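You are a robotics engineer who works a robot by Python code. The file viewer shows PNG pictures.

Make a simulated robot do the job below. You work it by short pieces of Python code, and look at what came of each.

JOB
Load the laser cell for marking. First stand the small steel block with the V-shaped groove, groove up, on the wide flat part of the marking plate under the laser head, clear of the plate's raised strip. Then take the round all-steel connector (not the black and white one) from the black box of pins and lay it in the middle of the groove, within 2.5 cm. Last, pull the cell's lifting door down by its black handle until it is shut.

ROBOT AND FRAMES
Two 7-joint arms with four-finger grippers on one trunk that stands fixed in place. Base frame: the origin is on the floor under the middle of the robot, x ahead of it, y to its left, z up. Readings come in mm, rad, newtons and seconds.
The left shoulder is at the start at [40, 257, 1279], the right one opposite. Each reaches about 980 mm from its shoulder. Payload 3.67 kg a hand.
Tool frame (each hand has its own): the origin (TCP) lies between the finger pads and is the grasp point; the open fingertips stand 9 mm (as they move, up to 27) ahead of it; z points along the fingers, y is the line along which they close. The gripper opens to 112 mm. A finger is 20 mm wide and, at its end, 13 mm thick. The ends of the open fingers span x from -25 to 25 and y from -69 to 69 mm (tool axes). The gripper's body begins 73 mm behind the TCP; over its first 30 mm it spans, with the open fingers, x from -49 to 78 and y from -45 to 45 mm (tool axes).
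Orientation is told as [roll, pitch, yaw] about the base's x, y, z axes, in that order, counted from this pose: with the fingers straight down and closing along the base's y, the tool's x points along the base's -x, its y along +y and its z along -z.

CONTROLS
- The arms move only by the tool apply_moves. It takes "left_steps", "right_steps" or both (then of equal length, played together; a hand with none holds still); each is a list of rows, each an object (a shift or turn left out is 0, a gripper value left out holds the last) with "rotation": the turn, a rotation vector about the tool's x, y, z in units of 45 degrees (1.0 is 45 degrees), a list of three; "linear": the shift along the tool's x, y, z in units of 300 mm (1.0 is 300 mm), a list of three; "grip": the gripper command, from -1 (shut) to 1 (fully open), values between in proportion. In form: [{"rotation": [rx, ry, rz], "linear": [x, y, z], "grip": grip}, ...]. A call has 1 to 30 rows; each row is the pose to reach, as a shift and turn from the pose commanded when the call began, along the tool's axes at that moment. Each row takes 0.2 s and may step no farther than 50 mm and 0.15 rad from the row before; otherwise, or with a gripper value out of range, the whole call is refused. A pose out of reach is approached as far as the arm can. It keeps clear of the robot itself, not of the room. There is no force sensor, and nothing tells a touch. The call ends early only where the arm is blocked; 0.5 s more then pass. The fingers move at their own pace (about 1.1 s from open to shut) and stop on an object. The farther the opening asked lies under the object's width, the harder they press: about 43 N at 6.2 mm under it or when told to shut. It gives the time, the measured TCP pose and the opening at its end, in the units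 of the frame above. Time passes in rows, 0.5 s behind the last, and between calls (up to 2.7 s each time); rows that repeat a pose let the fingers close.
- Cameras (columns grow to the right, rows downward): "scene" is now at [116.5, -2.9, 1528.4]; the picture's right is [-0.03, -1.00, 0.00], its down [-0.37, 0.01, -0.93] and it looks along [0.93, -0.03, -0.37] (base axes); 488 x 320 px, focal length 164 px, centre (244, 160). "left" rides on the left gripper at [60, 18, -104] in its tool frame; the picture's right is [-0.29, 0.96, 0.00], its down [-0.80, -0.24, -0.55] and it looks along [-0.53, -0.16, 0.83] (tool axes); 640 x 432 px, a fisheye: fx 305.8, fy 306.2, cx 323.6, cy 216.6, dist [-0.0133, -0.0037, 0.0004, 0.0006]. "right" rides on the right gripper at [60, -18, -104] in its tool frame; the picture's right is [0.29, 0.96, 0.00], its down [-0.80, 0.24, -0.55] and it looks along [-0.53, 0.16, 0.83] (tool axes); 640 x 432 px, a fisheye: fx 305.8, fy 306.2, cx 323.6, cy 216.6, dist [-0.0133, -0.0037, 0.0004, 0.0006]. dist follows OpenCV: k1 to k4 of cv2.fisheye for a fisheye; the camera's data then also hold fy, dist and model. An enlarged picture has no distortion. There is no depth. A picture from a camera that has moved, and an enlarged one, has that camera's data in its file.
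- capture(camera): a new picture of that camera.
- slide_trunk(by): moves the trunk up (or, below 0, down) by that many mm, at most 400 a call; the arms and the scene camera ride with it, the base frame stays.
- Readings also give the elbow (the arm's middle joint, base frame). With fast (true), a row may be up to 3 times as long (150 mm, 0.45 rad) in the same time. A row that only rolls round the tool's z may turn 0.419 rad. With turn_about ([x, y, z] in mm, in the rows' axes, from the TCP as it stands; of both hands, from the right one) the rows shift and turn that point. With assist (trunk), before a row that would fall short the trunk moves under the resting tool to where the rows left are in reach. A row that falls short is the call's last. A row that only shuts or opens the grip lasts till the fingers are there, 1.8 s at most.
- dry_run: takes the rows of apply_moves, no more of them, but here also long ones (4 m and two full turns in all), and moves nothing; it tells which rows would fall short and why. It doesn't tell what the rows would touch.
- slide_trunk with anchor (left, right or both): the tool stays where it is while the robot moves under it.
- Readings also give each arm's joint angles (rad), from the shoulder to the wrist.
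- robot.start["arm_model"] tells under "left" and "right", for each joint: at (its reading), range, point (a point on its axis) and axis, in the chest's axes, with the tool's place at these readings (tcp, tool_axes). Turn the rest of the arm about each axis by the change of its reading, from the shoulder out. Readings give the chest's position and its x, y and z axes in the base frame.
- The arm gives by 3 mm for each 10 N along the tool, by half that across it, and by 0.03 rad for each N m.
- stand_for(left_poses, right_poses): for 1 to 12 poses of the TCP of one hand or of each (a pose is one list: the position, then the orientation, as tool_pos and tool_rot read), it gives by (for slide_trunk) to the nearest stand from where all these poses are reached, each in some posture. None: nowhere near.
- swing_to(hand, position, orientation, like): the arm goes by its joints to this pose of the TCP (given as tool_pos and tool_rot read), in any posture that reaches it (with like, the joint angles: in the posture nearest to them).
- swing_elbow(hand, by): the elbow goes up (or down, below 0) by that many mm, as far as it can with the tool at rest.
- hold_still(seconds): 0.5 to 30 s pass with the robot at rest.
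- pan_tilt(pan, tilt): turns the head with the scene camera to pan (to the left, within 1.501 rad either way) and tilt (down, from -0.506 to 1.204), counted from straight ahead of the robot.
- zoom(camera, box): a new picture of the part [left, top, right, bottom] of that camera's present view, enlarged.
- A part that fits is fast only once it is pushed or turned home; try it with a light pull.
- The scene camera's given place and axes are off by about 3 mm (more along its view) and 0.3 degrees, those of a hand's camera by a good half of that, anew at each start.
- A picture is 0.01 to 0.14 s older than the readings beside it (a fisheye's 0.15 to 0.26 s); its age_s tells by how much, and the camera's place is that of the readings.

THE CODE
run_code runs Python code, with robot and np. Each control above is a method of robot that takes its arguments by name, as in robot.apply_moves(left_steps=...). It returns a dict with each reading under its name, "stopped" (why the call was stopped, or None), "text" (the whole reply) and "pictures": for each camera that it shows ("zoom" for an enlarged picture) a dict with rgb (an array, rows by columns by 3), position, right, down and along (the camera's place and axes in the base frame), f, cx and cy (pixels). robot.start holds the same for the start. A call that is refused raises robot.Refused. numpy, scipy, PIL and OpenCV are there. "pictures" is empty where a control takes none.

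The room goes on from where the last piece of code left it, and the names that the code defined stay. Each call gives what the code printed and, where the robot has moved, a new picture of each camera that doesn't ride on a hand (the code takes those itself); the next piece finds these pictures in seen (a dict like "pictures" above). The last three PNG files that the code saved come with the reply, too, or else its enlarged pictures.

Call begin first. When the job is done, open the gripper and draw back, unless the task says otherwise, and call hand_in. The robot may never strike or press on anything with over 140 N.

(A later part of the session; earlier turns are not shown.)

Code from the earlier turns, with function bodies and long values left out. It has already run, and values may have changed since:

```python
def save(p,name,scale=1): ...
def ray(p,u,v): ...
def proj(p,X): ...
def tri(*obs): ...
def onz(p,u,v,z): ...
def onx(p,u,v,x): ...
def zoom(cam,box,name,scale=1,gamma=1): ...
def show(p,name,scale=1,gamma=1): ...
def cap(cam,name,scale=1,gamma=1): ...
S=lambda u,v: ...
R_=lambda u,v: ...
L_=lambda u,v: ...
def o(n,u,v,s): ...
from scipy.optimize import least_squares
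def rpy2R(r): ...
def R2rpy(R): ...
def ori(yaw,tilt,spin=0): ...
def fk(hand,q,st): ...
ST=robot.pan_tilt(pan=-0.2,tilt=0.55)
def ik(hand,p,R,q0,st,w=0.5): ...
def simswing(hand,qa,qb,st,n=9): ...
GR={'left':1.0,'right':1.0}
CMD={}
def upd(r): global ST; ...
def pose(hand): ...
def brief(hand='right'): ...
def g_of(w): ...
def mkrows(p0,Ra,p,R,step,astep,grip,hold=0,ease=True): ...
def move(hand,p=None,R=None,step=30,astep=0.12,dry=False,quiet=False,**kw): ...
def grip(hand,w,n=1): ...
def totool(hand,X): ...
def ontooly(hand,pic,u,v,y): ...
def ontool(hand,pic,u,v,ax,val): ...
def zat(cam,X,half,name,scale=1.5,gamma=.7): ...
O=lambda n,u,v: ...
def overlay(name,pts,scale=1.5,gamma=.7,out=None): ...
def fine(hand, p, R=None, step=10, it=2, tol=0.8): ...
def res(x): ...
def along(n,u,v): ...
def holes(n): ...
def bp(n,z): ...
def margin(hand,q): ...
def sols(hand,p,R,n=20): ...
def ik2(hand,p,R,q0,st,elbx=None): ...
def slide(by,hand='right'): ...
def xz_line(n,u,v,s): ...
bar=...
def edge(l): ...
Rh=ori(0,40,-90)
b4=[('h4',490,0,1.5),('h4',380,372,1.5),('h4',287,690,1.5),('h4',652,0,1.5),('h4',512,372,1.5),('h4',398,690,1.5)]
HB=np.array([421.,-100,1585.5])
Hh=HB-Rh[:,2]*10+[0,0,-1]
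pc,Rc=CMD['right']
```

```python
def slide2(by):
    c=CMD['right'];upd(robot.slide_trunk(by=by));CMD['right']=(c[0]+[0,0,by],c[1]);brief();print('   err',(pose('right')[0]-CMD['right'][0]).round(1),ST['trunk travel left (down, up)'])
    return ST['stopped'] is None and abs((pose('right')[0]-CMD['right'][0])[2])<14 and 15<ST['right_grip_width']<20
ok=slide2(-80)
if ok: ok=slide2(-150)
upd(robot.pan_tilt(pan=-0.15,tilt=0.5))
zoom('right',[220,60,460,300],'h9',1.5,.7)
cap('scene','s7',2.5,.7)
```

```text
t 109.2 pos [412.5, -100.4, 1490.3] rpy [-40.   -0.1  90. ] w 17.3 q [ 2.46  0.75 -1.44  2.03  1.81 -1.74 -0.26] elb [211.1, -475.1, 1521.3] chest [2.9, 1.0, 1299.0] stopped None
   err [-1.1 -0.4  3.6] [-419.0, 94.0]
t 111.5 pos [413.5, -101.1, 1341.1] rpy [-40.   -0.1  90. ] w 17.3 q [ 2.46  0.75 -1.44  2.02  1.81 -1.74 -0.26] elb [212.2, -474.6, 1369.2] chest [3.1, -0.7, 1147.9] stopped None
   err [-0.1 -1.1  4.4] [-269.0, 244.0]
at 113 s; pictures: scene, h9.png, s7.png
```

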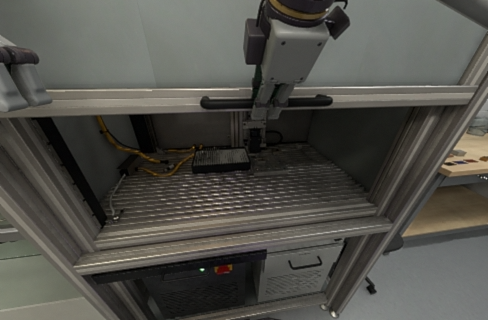

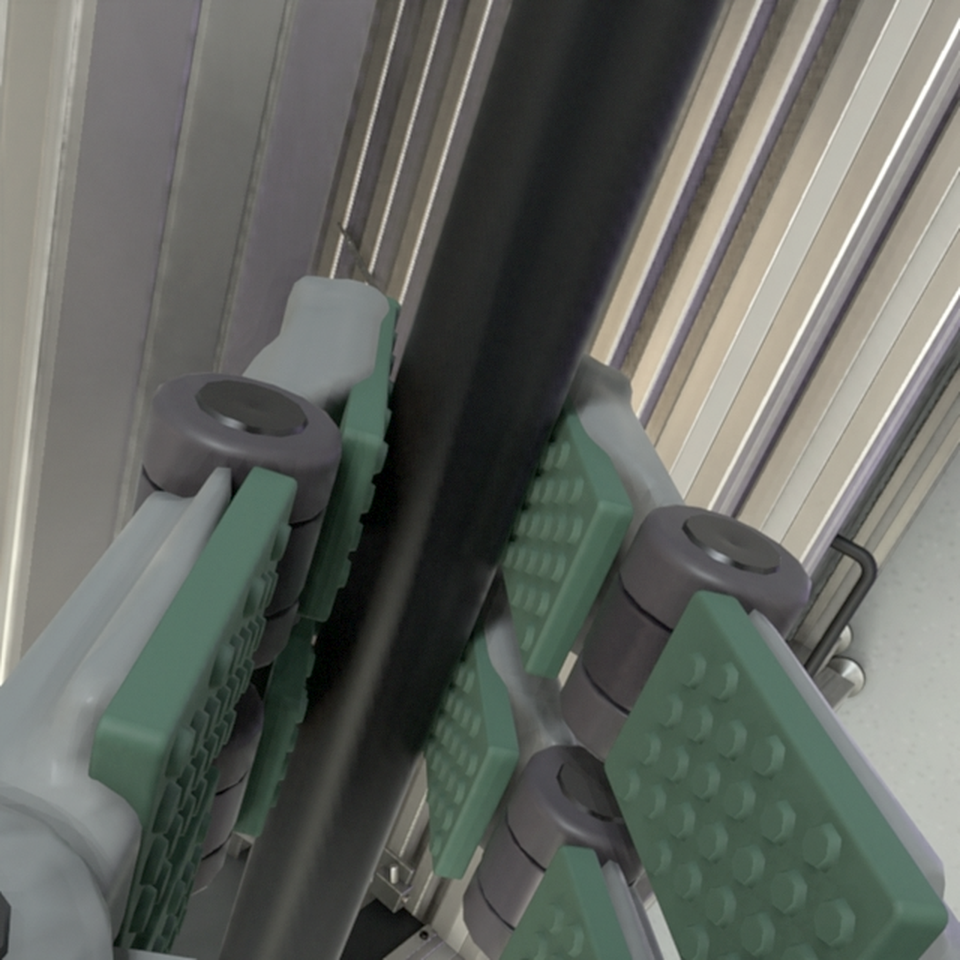

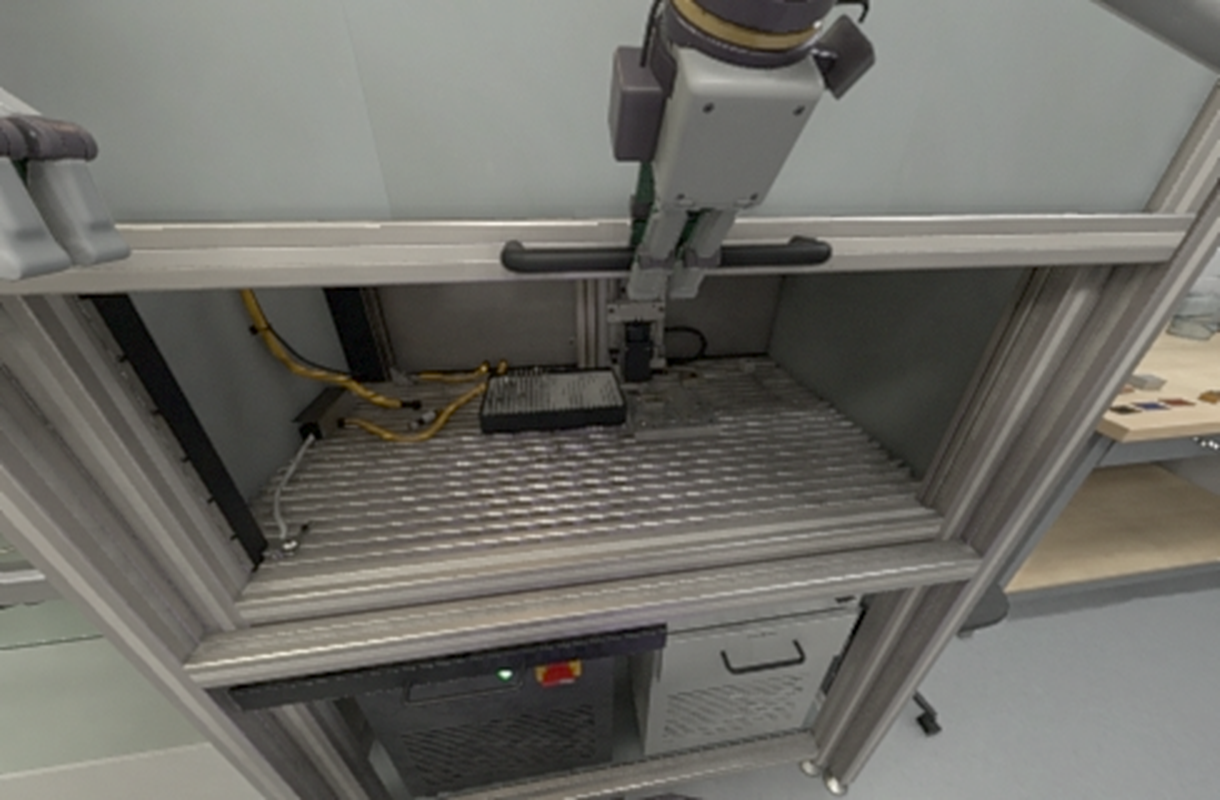

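```python
zat('scene',[862,-200,965],30,'sc',2)
ok=slide2(-130)
if ok: ok=slide2(-128)
pc,Rc=CMD['right']
move('right',pc+[0,0,-200],dry=True)
upd(robot.pan_tilt(pan=-0.15,tilt=0.5))
cap('scene','s8',2.5,.7)
cap('right','r15',1.5,.7)
```

```text
t 115.0 pos [413.2, -99.1, 1211.8] rpy [-40.2  -0.1  90. ] w 17.3 q [ 2.46  0.75 -1.44  2.02  1.81 -1.74 -0.26] elb [211.0, -469.6, 1238.2] chest [2.7, -0.0, 1019.6] stopped None
   err [-0.4  0.9  5.1] [-139.0, 374.0]
t 117.1 pos [412.7, -100.1, 1082.0] rpy [-40.2  -0.1  90. ] w 17.3 q [ 2.46  0.75 -1.44  2.02  1.81 -1.74 -0.26] elb [213.5, -472.4, 1112.8] chest [2.5, 1.2, 890.3] stopped None
   err [-0.9 -0.1  3.3] [-11.0, 502.0]
every row is in reach
at 118 s; pictures: scene, sc.png, s8.png, r15.png
```

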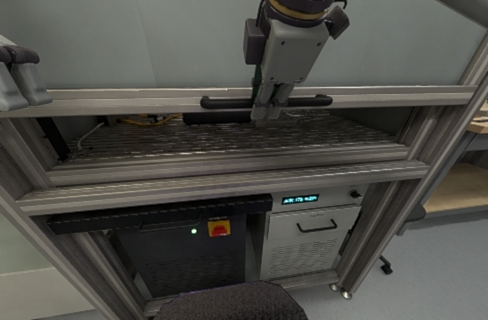

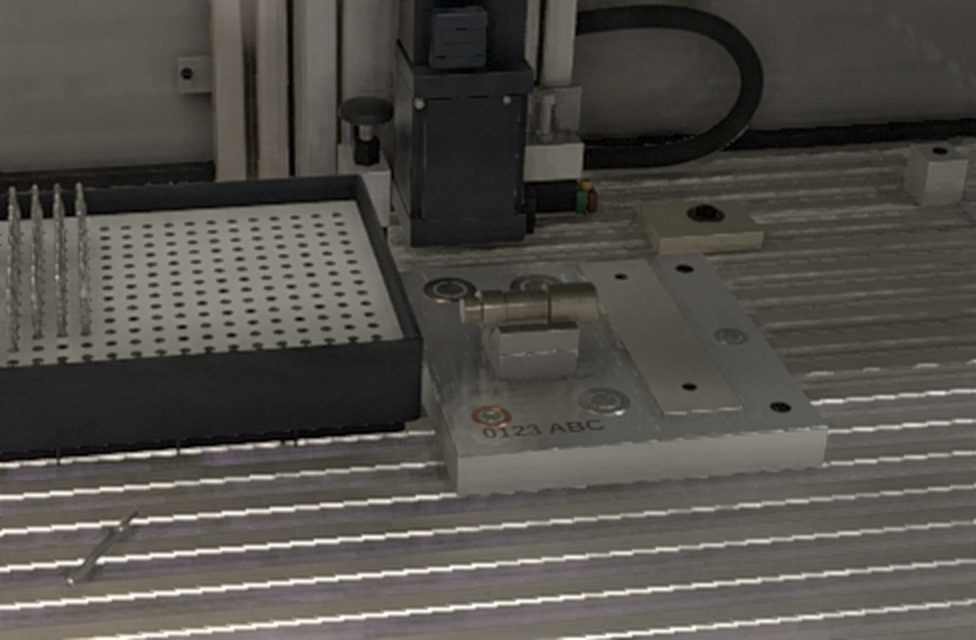

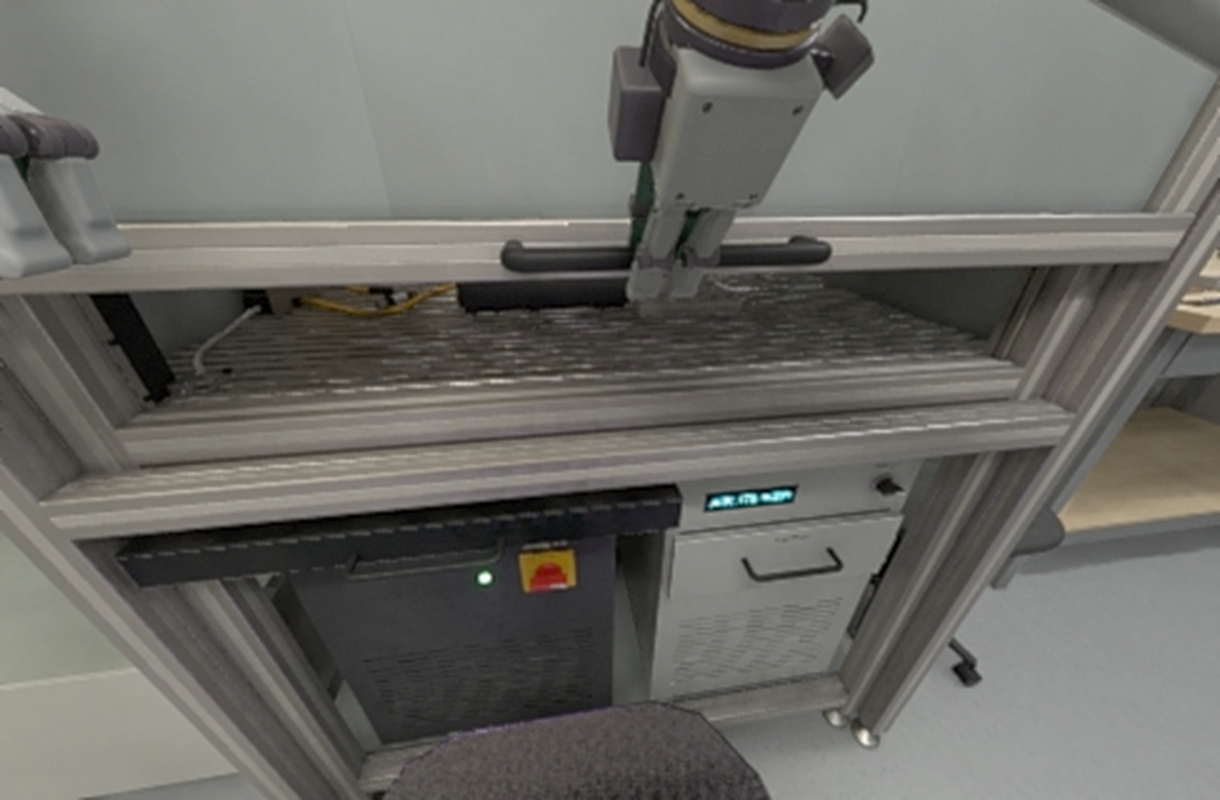

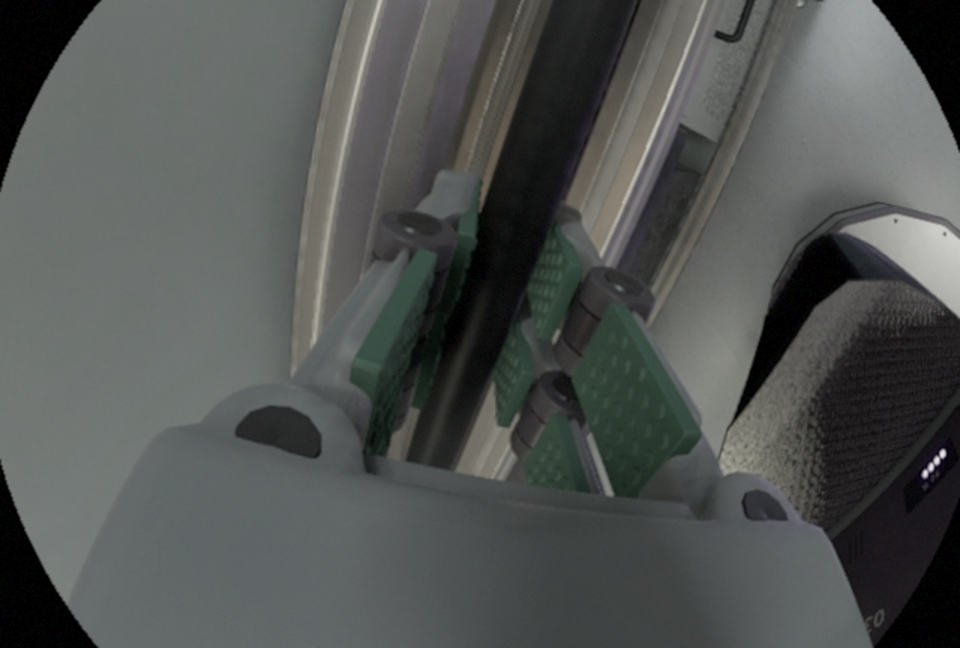

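```python
print(tri(o('s8',50,518,2.5),o('s7',185,666,2.5),o('s1',265,765,2.5)),tri(o('s8',1076,415,2.5),o('s7',981,556,2.5),o('s1',1054,737,2.5)))
print('sill',onx(*o('s8',50,518,2.5),462),onx(*o('s8',1076,415,2.5),462),'door bottom',onx(*o('s8',300,285,2.5),462),onx(*o('s8',1100,263,2.5),462))
pc,Rc=CMD['right']
move('right',pc+[0,0,-120],step=12)
upd(robot.pan_tilt(pan=-0.15,tilt=0.6))
cap('scene','s9',2.5,.7)
zat('scene',[462,60,900],40,'sd',2)
```

```text
(array([474. , 468.5, 845.9]), [1.5, 4.6, 3.2]) (array([ 457.4, -643.5,  871.9]), [2.6, 3.4, 1.7])
sill [462.  453.2 853.6] [ 462.  -657.2  865.9] door bottom [ 462.   175.2 1055.2] [ 462.  -563.9 1052.3]
t 120.7 pos [412.6, -99.9, 965.2] rpy [-40.2  -0.1  90.1] w 17.3 q [ 2.35  0.84 -1.54  2.31  1.67 -1.6  -0.1 ] elb [223.3, -494.2, 1074.8] chest [3.9, 0.5, 890.8] stopped None
   err [-1.   0.1  6.5] [ 0.06 -0.22  0.13]
at 122 s; pictures: scene, s9.png, sd.png
```

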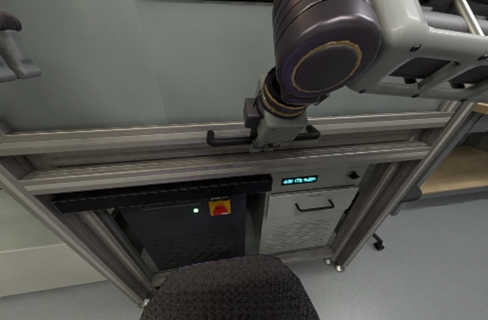

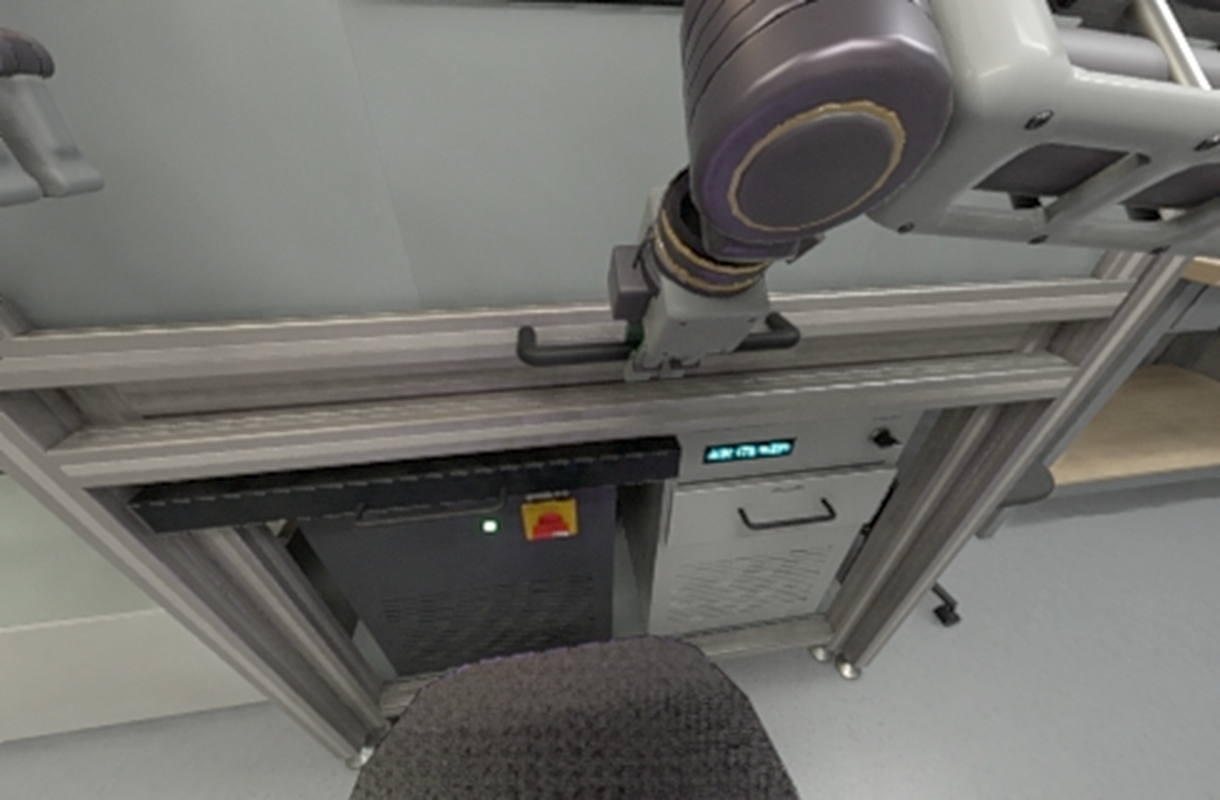

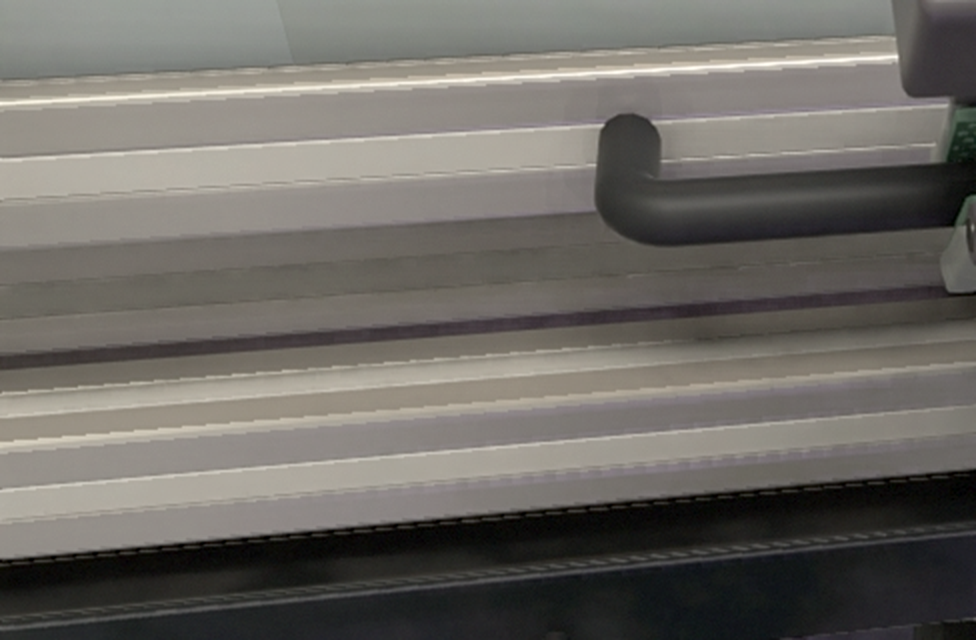

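```python
db=onx(*o('sd',300,229,2),462);sl=onx(*o('sd',300,419,2),462);print(db,sl);gap=db[2]-sl[2];print('gap',gap)
pc,Rc=CMD['right']
move('right',pc+[0,0,-(gap+8)],dry=True)
move('right',pc+[0,0,-(gap-20)],step=8)
zat('scene',[462,60,880],40,'sd',2)
```

```text
[462.  107.8 936.7] [462.  124.3 869.8]
gap 66.90000000000009
every row is in reach
t 123.4 pos [413.8, -100.6, 917.5] rpy [-40.1  -0.2  90.2] w 17.3 q [ 2.29  0.85 -1.58  2.39  1.58 -1.56 -0.03] elb [234.9, -500.8, 1060.9] chest [3.5, 0.5, 890.8] stopped None
   err [ 0.2 -0.6  5.7] [ 0.17 -0.11  0.18]
at 123 s; pictures: scene, sd.png
```

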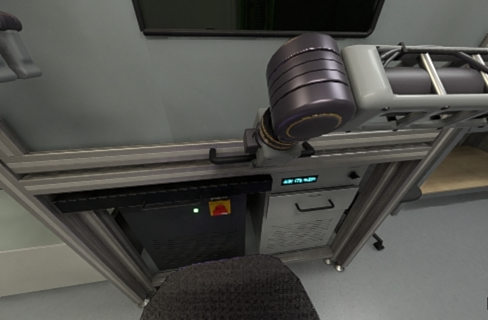

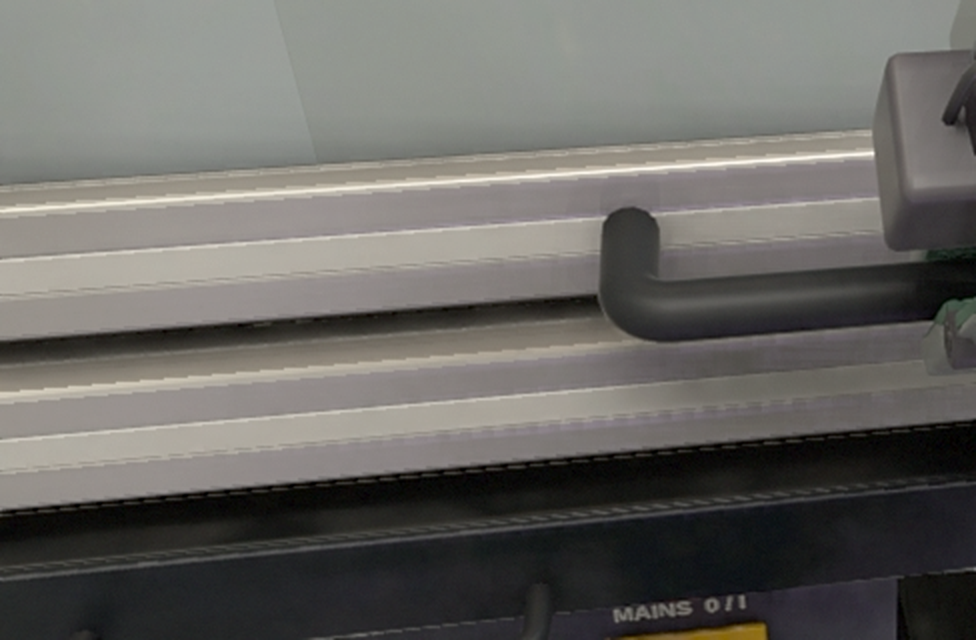

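```python
for i in range(12):
    pc,Rc=CMD['right']
    upd(robot.apply_moves(right_steps=mkrows(pc,Rc,pc+[0,0,-3],Rc,5,0.1,GR['right'],hold=1)));CMD['right']=(pc+[0,0,-3],Rc)
    e=pose('right')[0]-CMD['right'][0];print(i,ST['right_tool_pos'],e.round(1),ST['right_grip_width'],ST['stopped'])
    if e[2]>10 or ST['stopped']: break
zat('scene',[462,60,880],40,'sd',2)
zoom('right',[220,60,460,300],'h9',1.5,.7)
```

```text
0 [411.7, -99.9, 914.9] [-1.9  0.1  6.1] 17.3 None
1 [411.4, -99.8, 912.1] [-2.2  0.2  6.3] 17.3 None
2 [412.8, -99.5, 910.0] [-0.8  0.5  7.2] 17.3 None
3 [413.3, -100.0, 906.8] [-0.3  0.   7. ] 17.3 None
4 [412.3, -100.1, 904.8] [-1.3 -0.1  8. ] 17.3 None
5 [413.5, -100.7, 902.6] [-0.1 -0.7  8.8] 17.3 None
6 [413.5, -100.7, 902.5] [-0.1 -0.7 11.7] 17.3 None
at 127 s; pictures: scene, sd.png, h9.png
```

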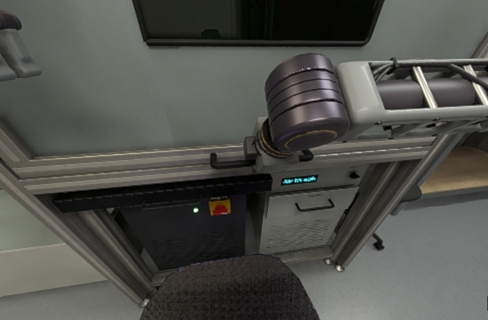

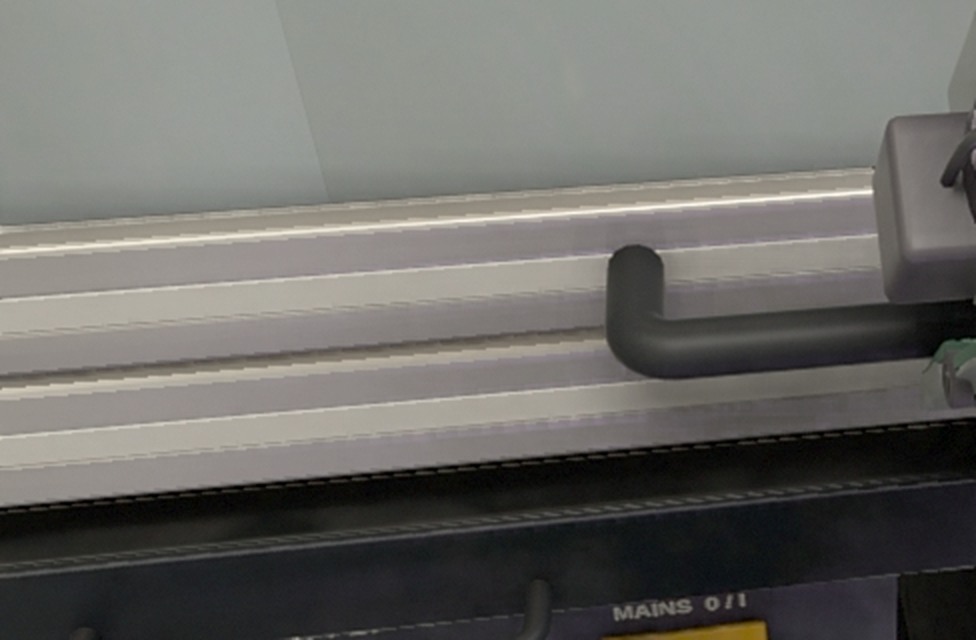

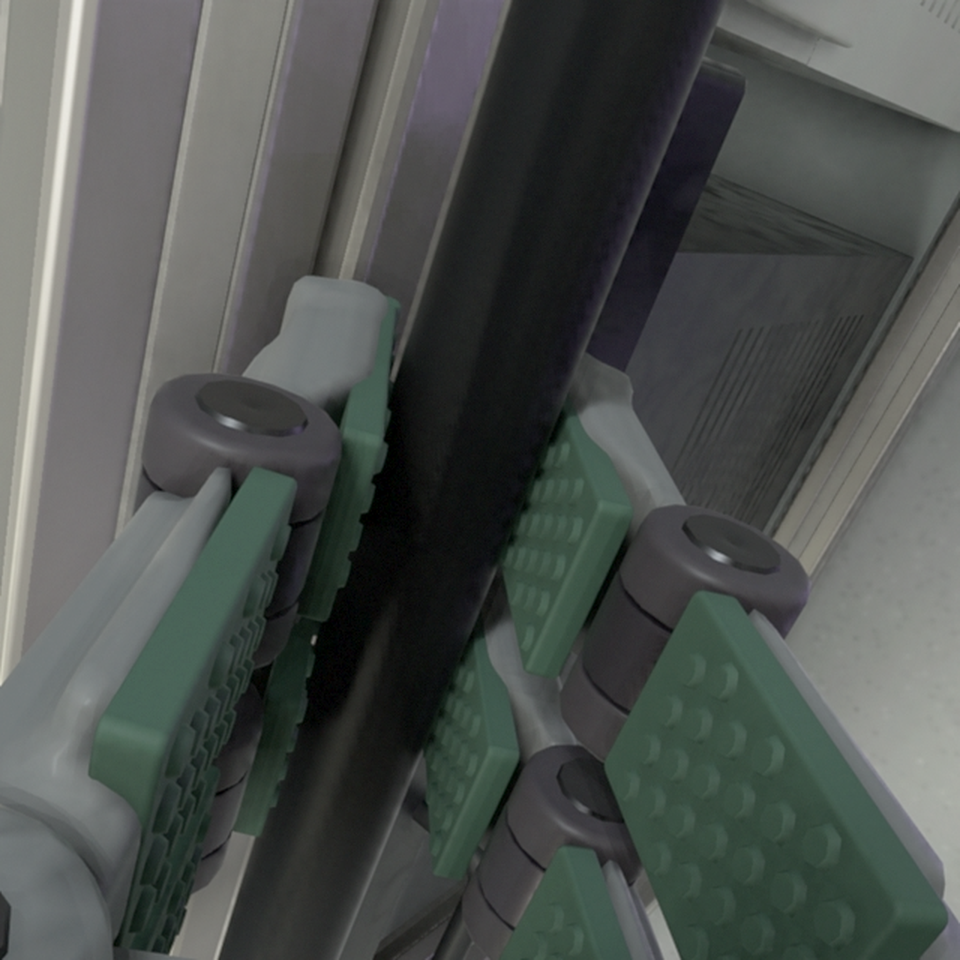

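```python
pc,Rc=CMD['right']
upd(robot.apply_moves(right_steps=mkrows(pc,Rc,pc+[0,0,-2.5],Rc,5,0.1,GR['right'],hold=1)));CMD['right']=(pc+[0,0,-2.5],Rc)
print(ST['right_tool_pos'],(pose('right')[0]-CMD['right'][0]).round(1),ST['stopped'])
zat('scene',[462,60,880],40,'sd2',2)
if ST['stopped'] is None and ST['right_tool_pos'][2]>901:
    move('right',[pc[0],pc[1],900.0],step=4)
    grip('right',26);grip('right',36)
    zoom('right',[220,60,460,300],'h9',1.5,.7)
    zat('scene',[462,60,880],40,'sd3',2)
```

```text
[413.5, -100.7, 902.5] [-0.1 -0.7 14.2] None
t 128.3 pos [413.5, -100.7, 902.5] rpy [-40.4  -0.2  90.1] w 17.3 q [ 2.28  0.86 -1.6   2.42  1.55 -1.54 -0.01] elb [232.2, -498.0, 1056.7] chest [2.5, 0.3, 891.0] stopped None
   err [-0.1 -0.7  2.5] [ 0.17 -0.39  0.07]
width 25.6 [413.6, -100.4, 901.3] None
width 36.1 [413.4, -100.4, 901.8] None
at 131 s; pictures: scene, sd2.png, h9.png, sd3.png
```

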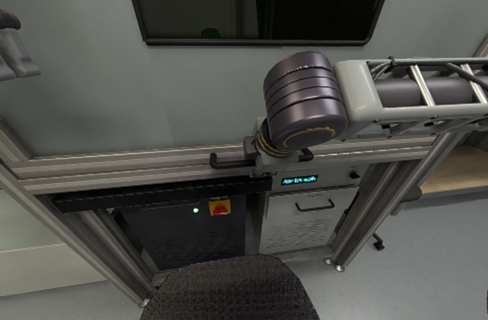

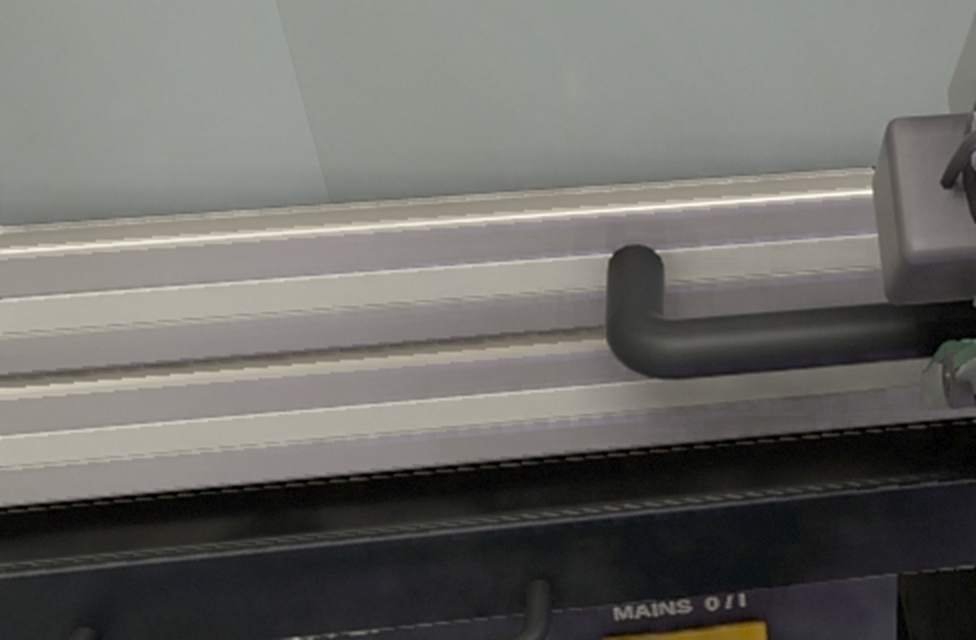

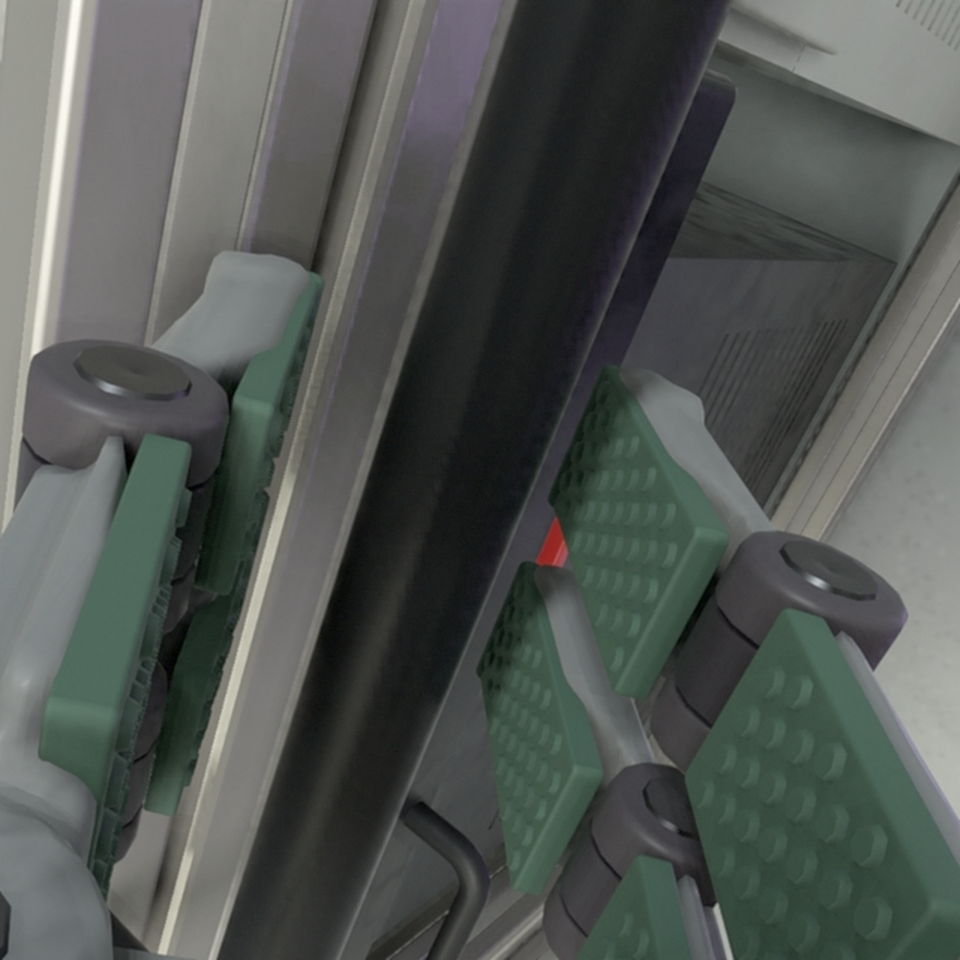

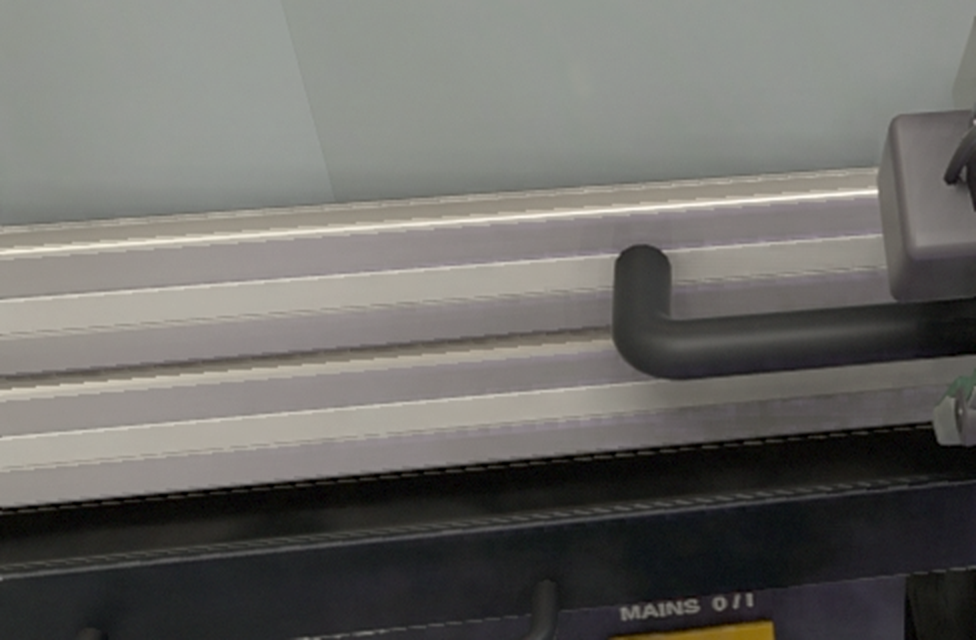

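```python
pc,Rc=CMD['right']
ok=move('right',pc-Rc[:,2]*45,step=10)
if ok:
    move('right',[335,-180,1070],ori(0,25,-90),dry=True)
    ok=move('right',[335,-180,1070],ori(0,25,-90),step=20)
grip('right',112)
zat('scene',[462,-100,880],70,'sd4',2)
upd(robot.slide_trunk(by=260));CMD['right']=None;brief()
upd(robot.pan_tilt(pan=-0.2,tilt=0.55))
cap('scene','s10',2.5,.7)
zat('scene',[862,-220,965],25,'sw',2,.5)
```

```text
t 131.9 pos [383.4, -101.0, 936.3] rpy [-39.8   0.3  90.1] w 36.1 q [ 2.36  0.85 -1.53  2.41  1.69 -1.6  -0.01] elb [221.7, -500.8, 1073.5] chest [2.5, 0.1, 891.5] stopped None
   err [-1.2 -1.   1.8] [-0.34  0.18  0.13]
every row is in reach
t 134.2 pos [334.5, -180.9, 1071.5] rpy [-25.    0.1  90.2] w 36.1 q [ 2.48  0.95 -1.38  2.08  2.13 -1.92 -0.32] elb [175.8, -523.2, 1076.7] chest [2.3, -0.1, 891.3] stopped None
   err [-0.5 -0.9  1.5] [-0.06  0.02  0.24]
width 111.8 [334.9, -180.4, 1071.0] None
t 138.9 pos [335.2, -179.7, 1331.1] rpy [-24.8   0.1  90.3] w 111.8 q [ 2.49  0.95 -1.38  2.07  2.13 -1.92 -0.32] elb [176.6, -520.9, 1335.9] chest [3.3, -0.2, 1146.9] stopped None
at 140 s; pictures: scene, sd4.png, s10.png, sw.png
```

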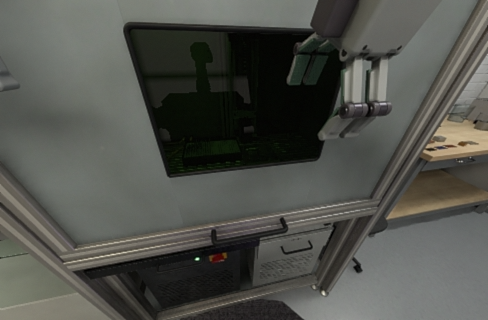

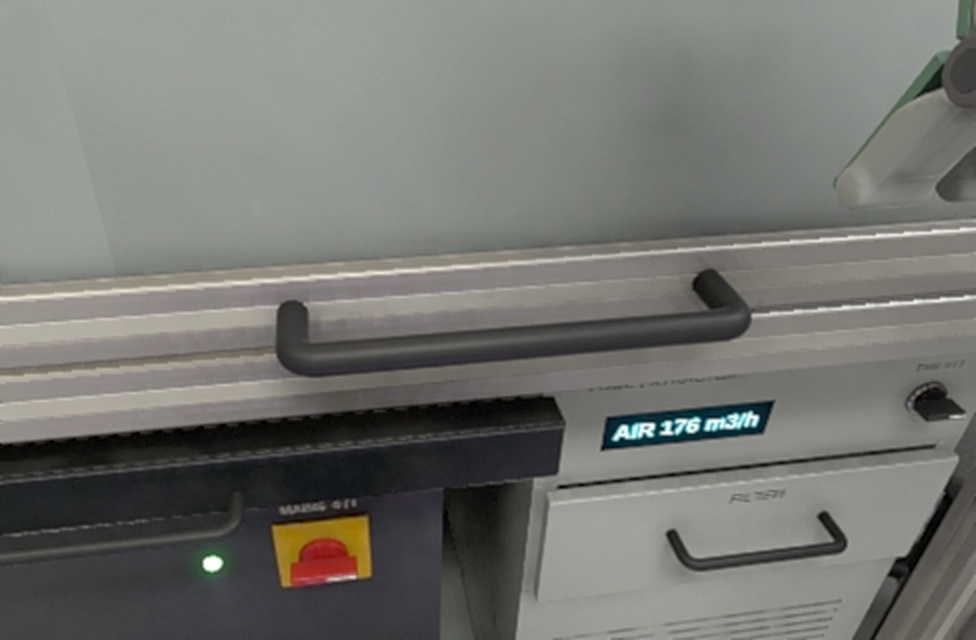

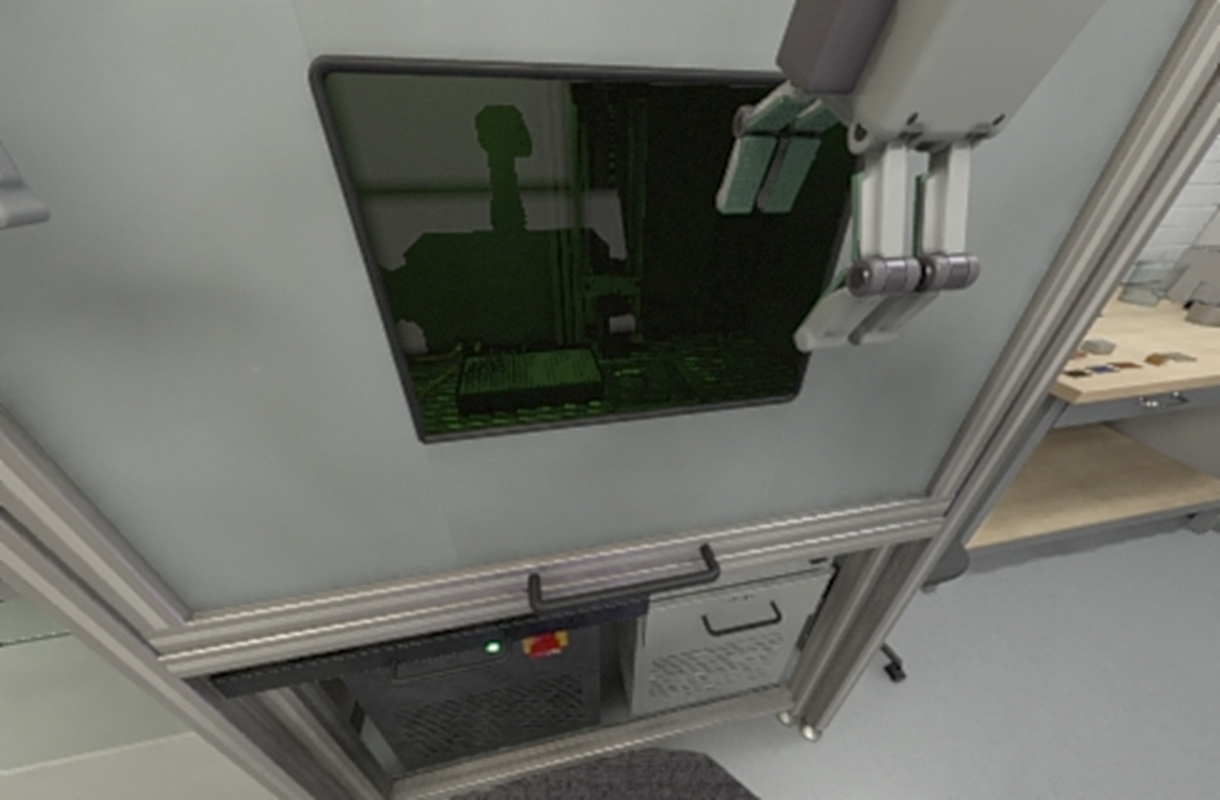

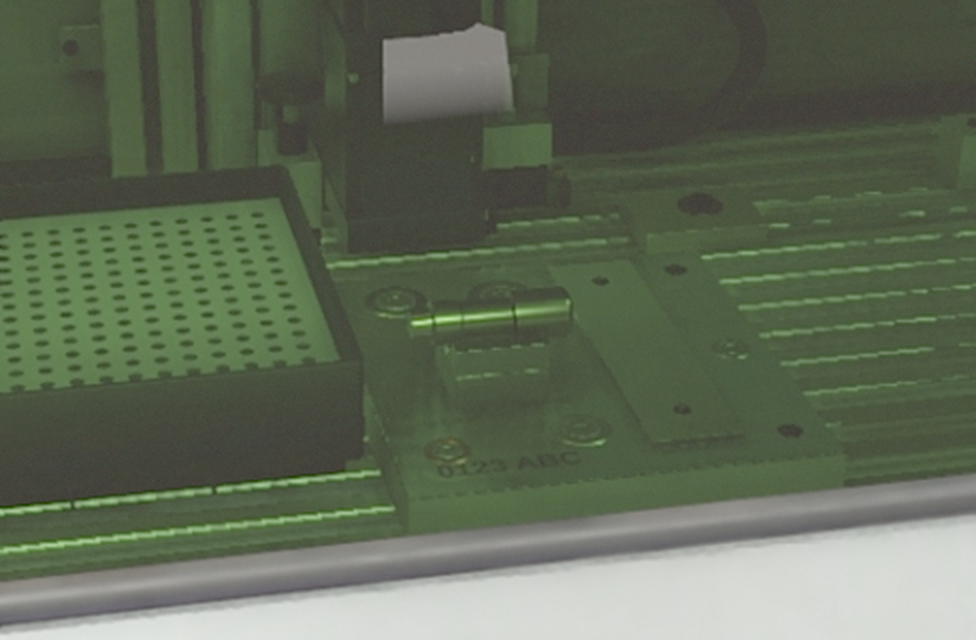

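Request:
hand_in()

```text
Handed in.
```

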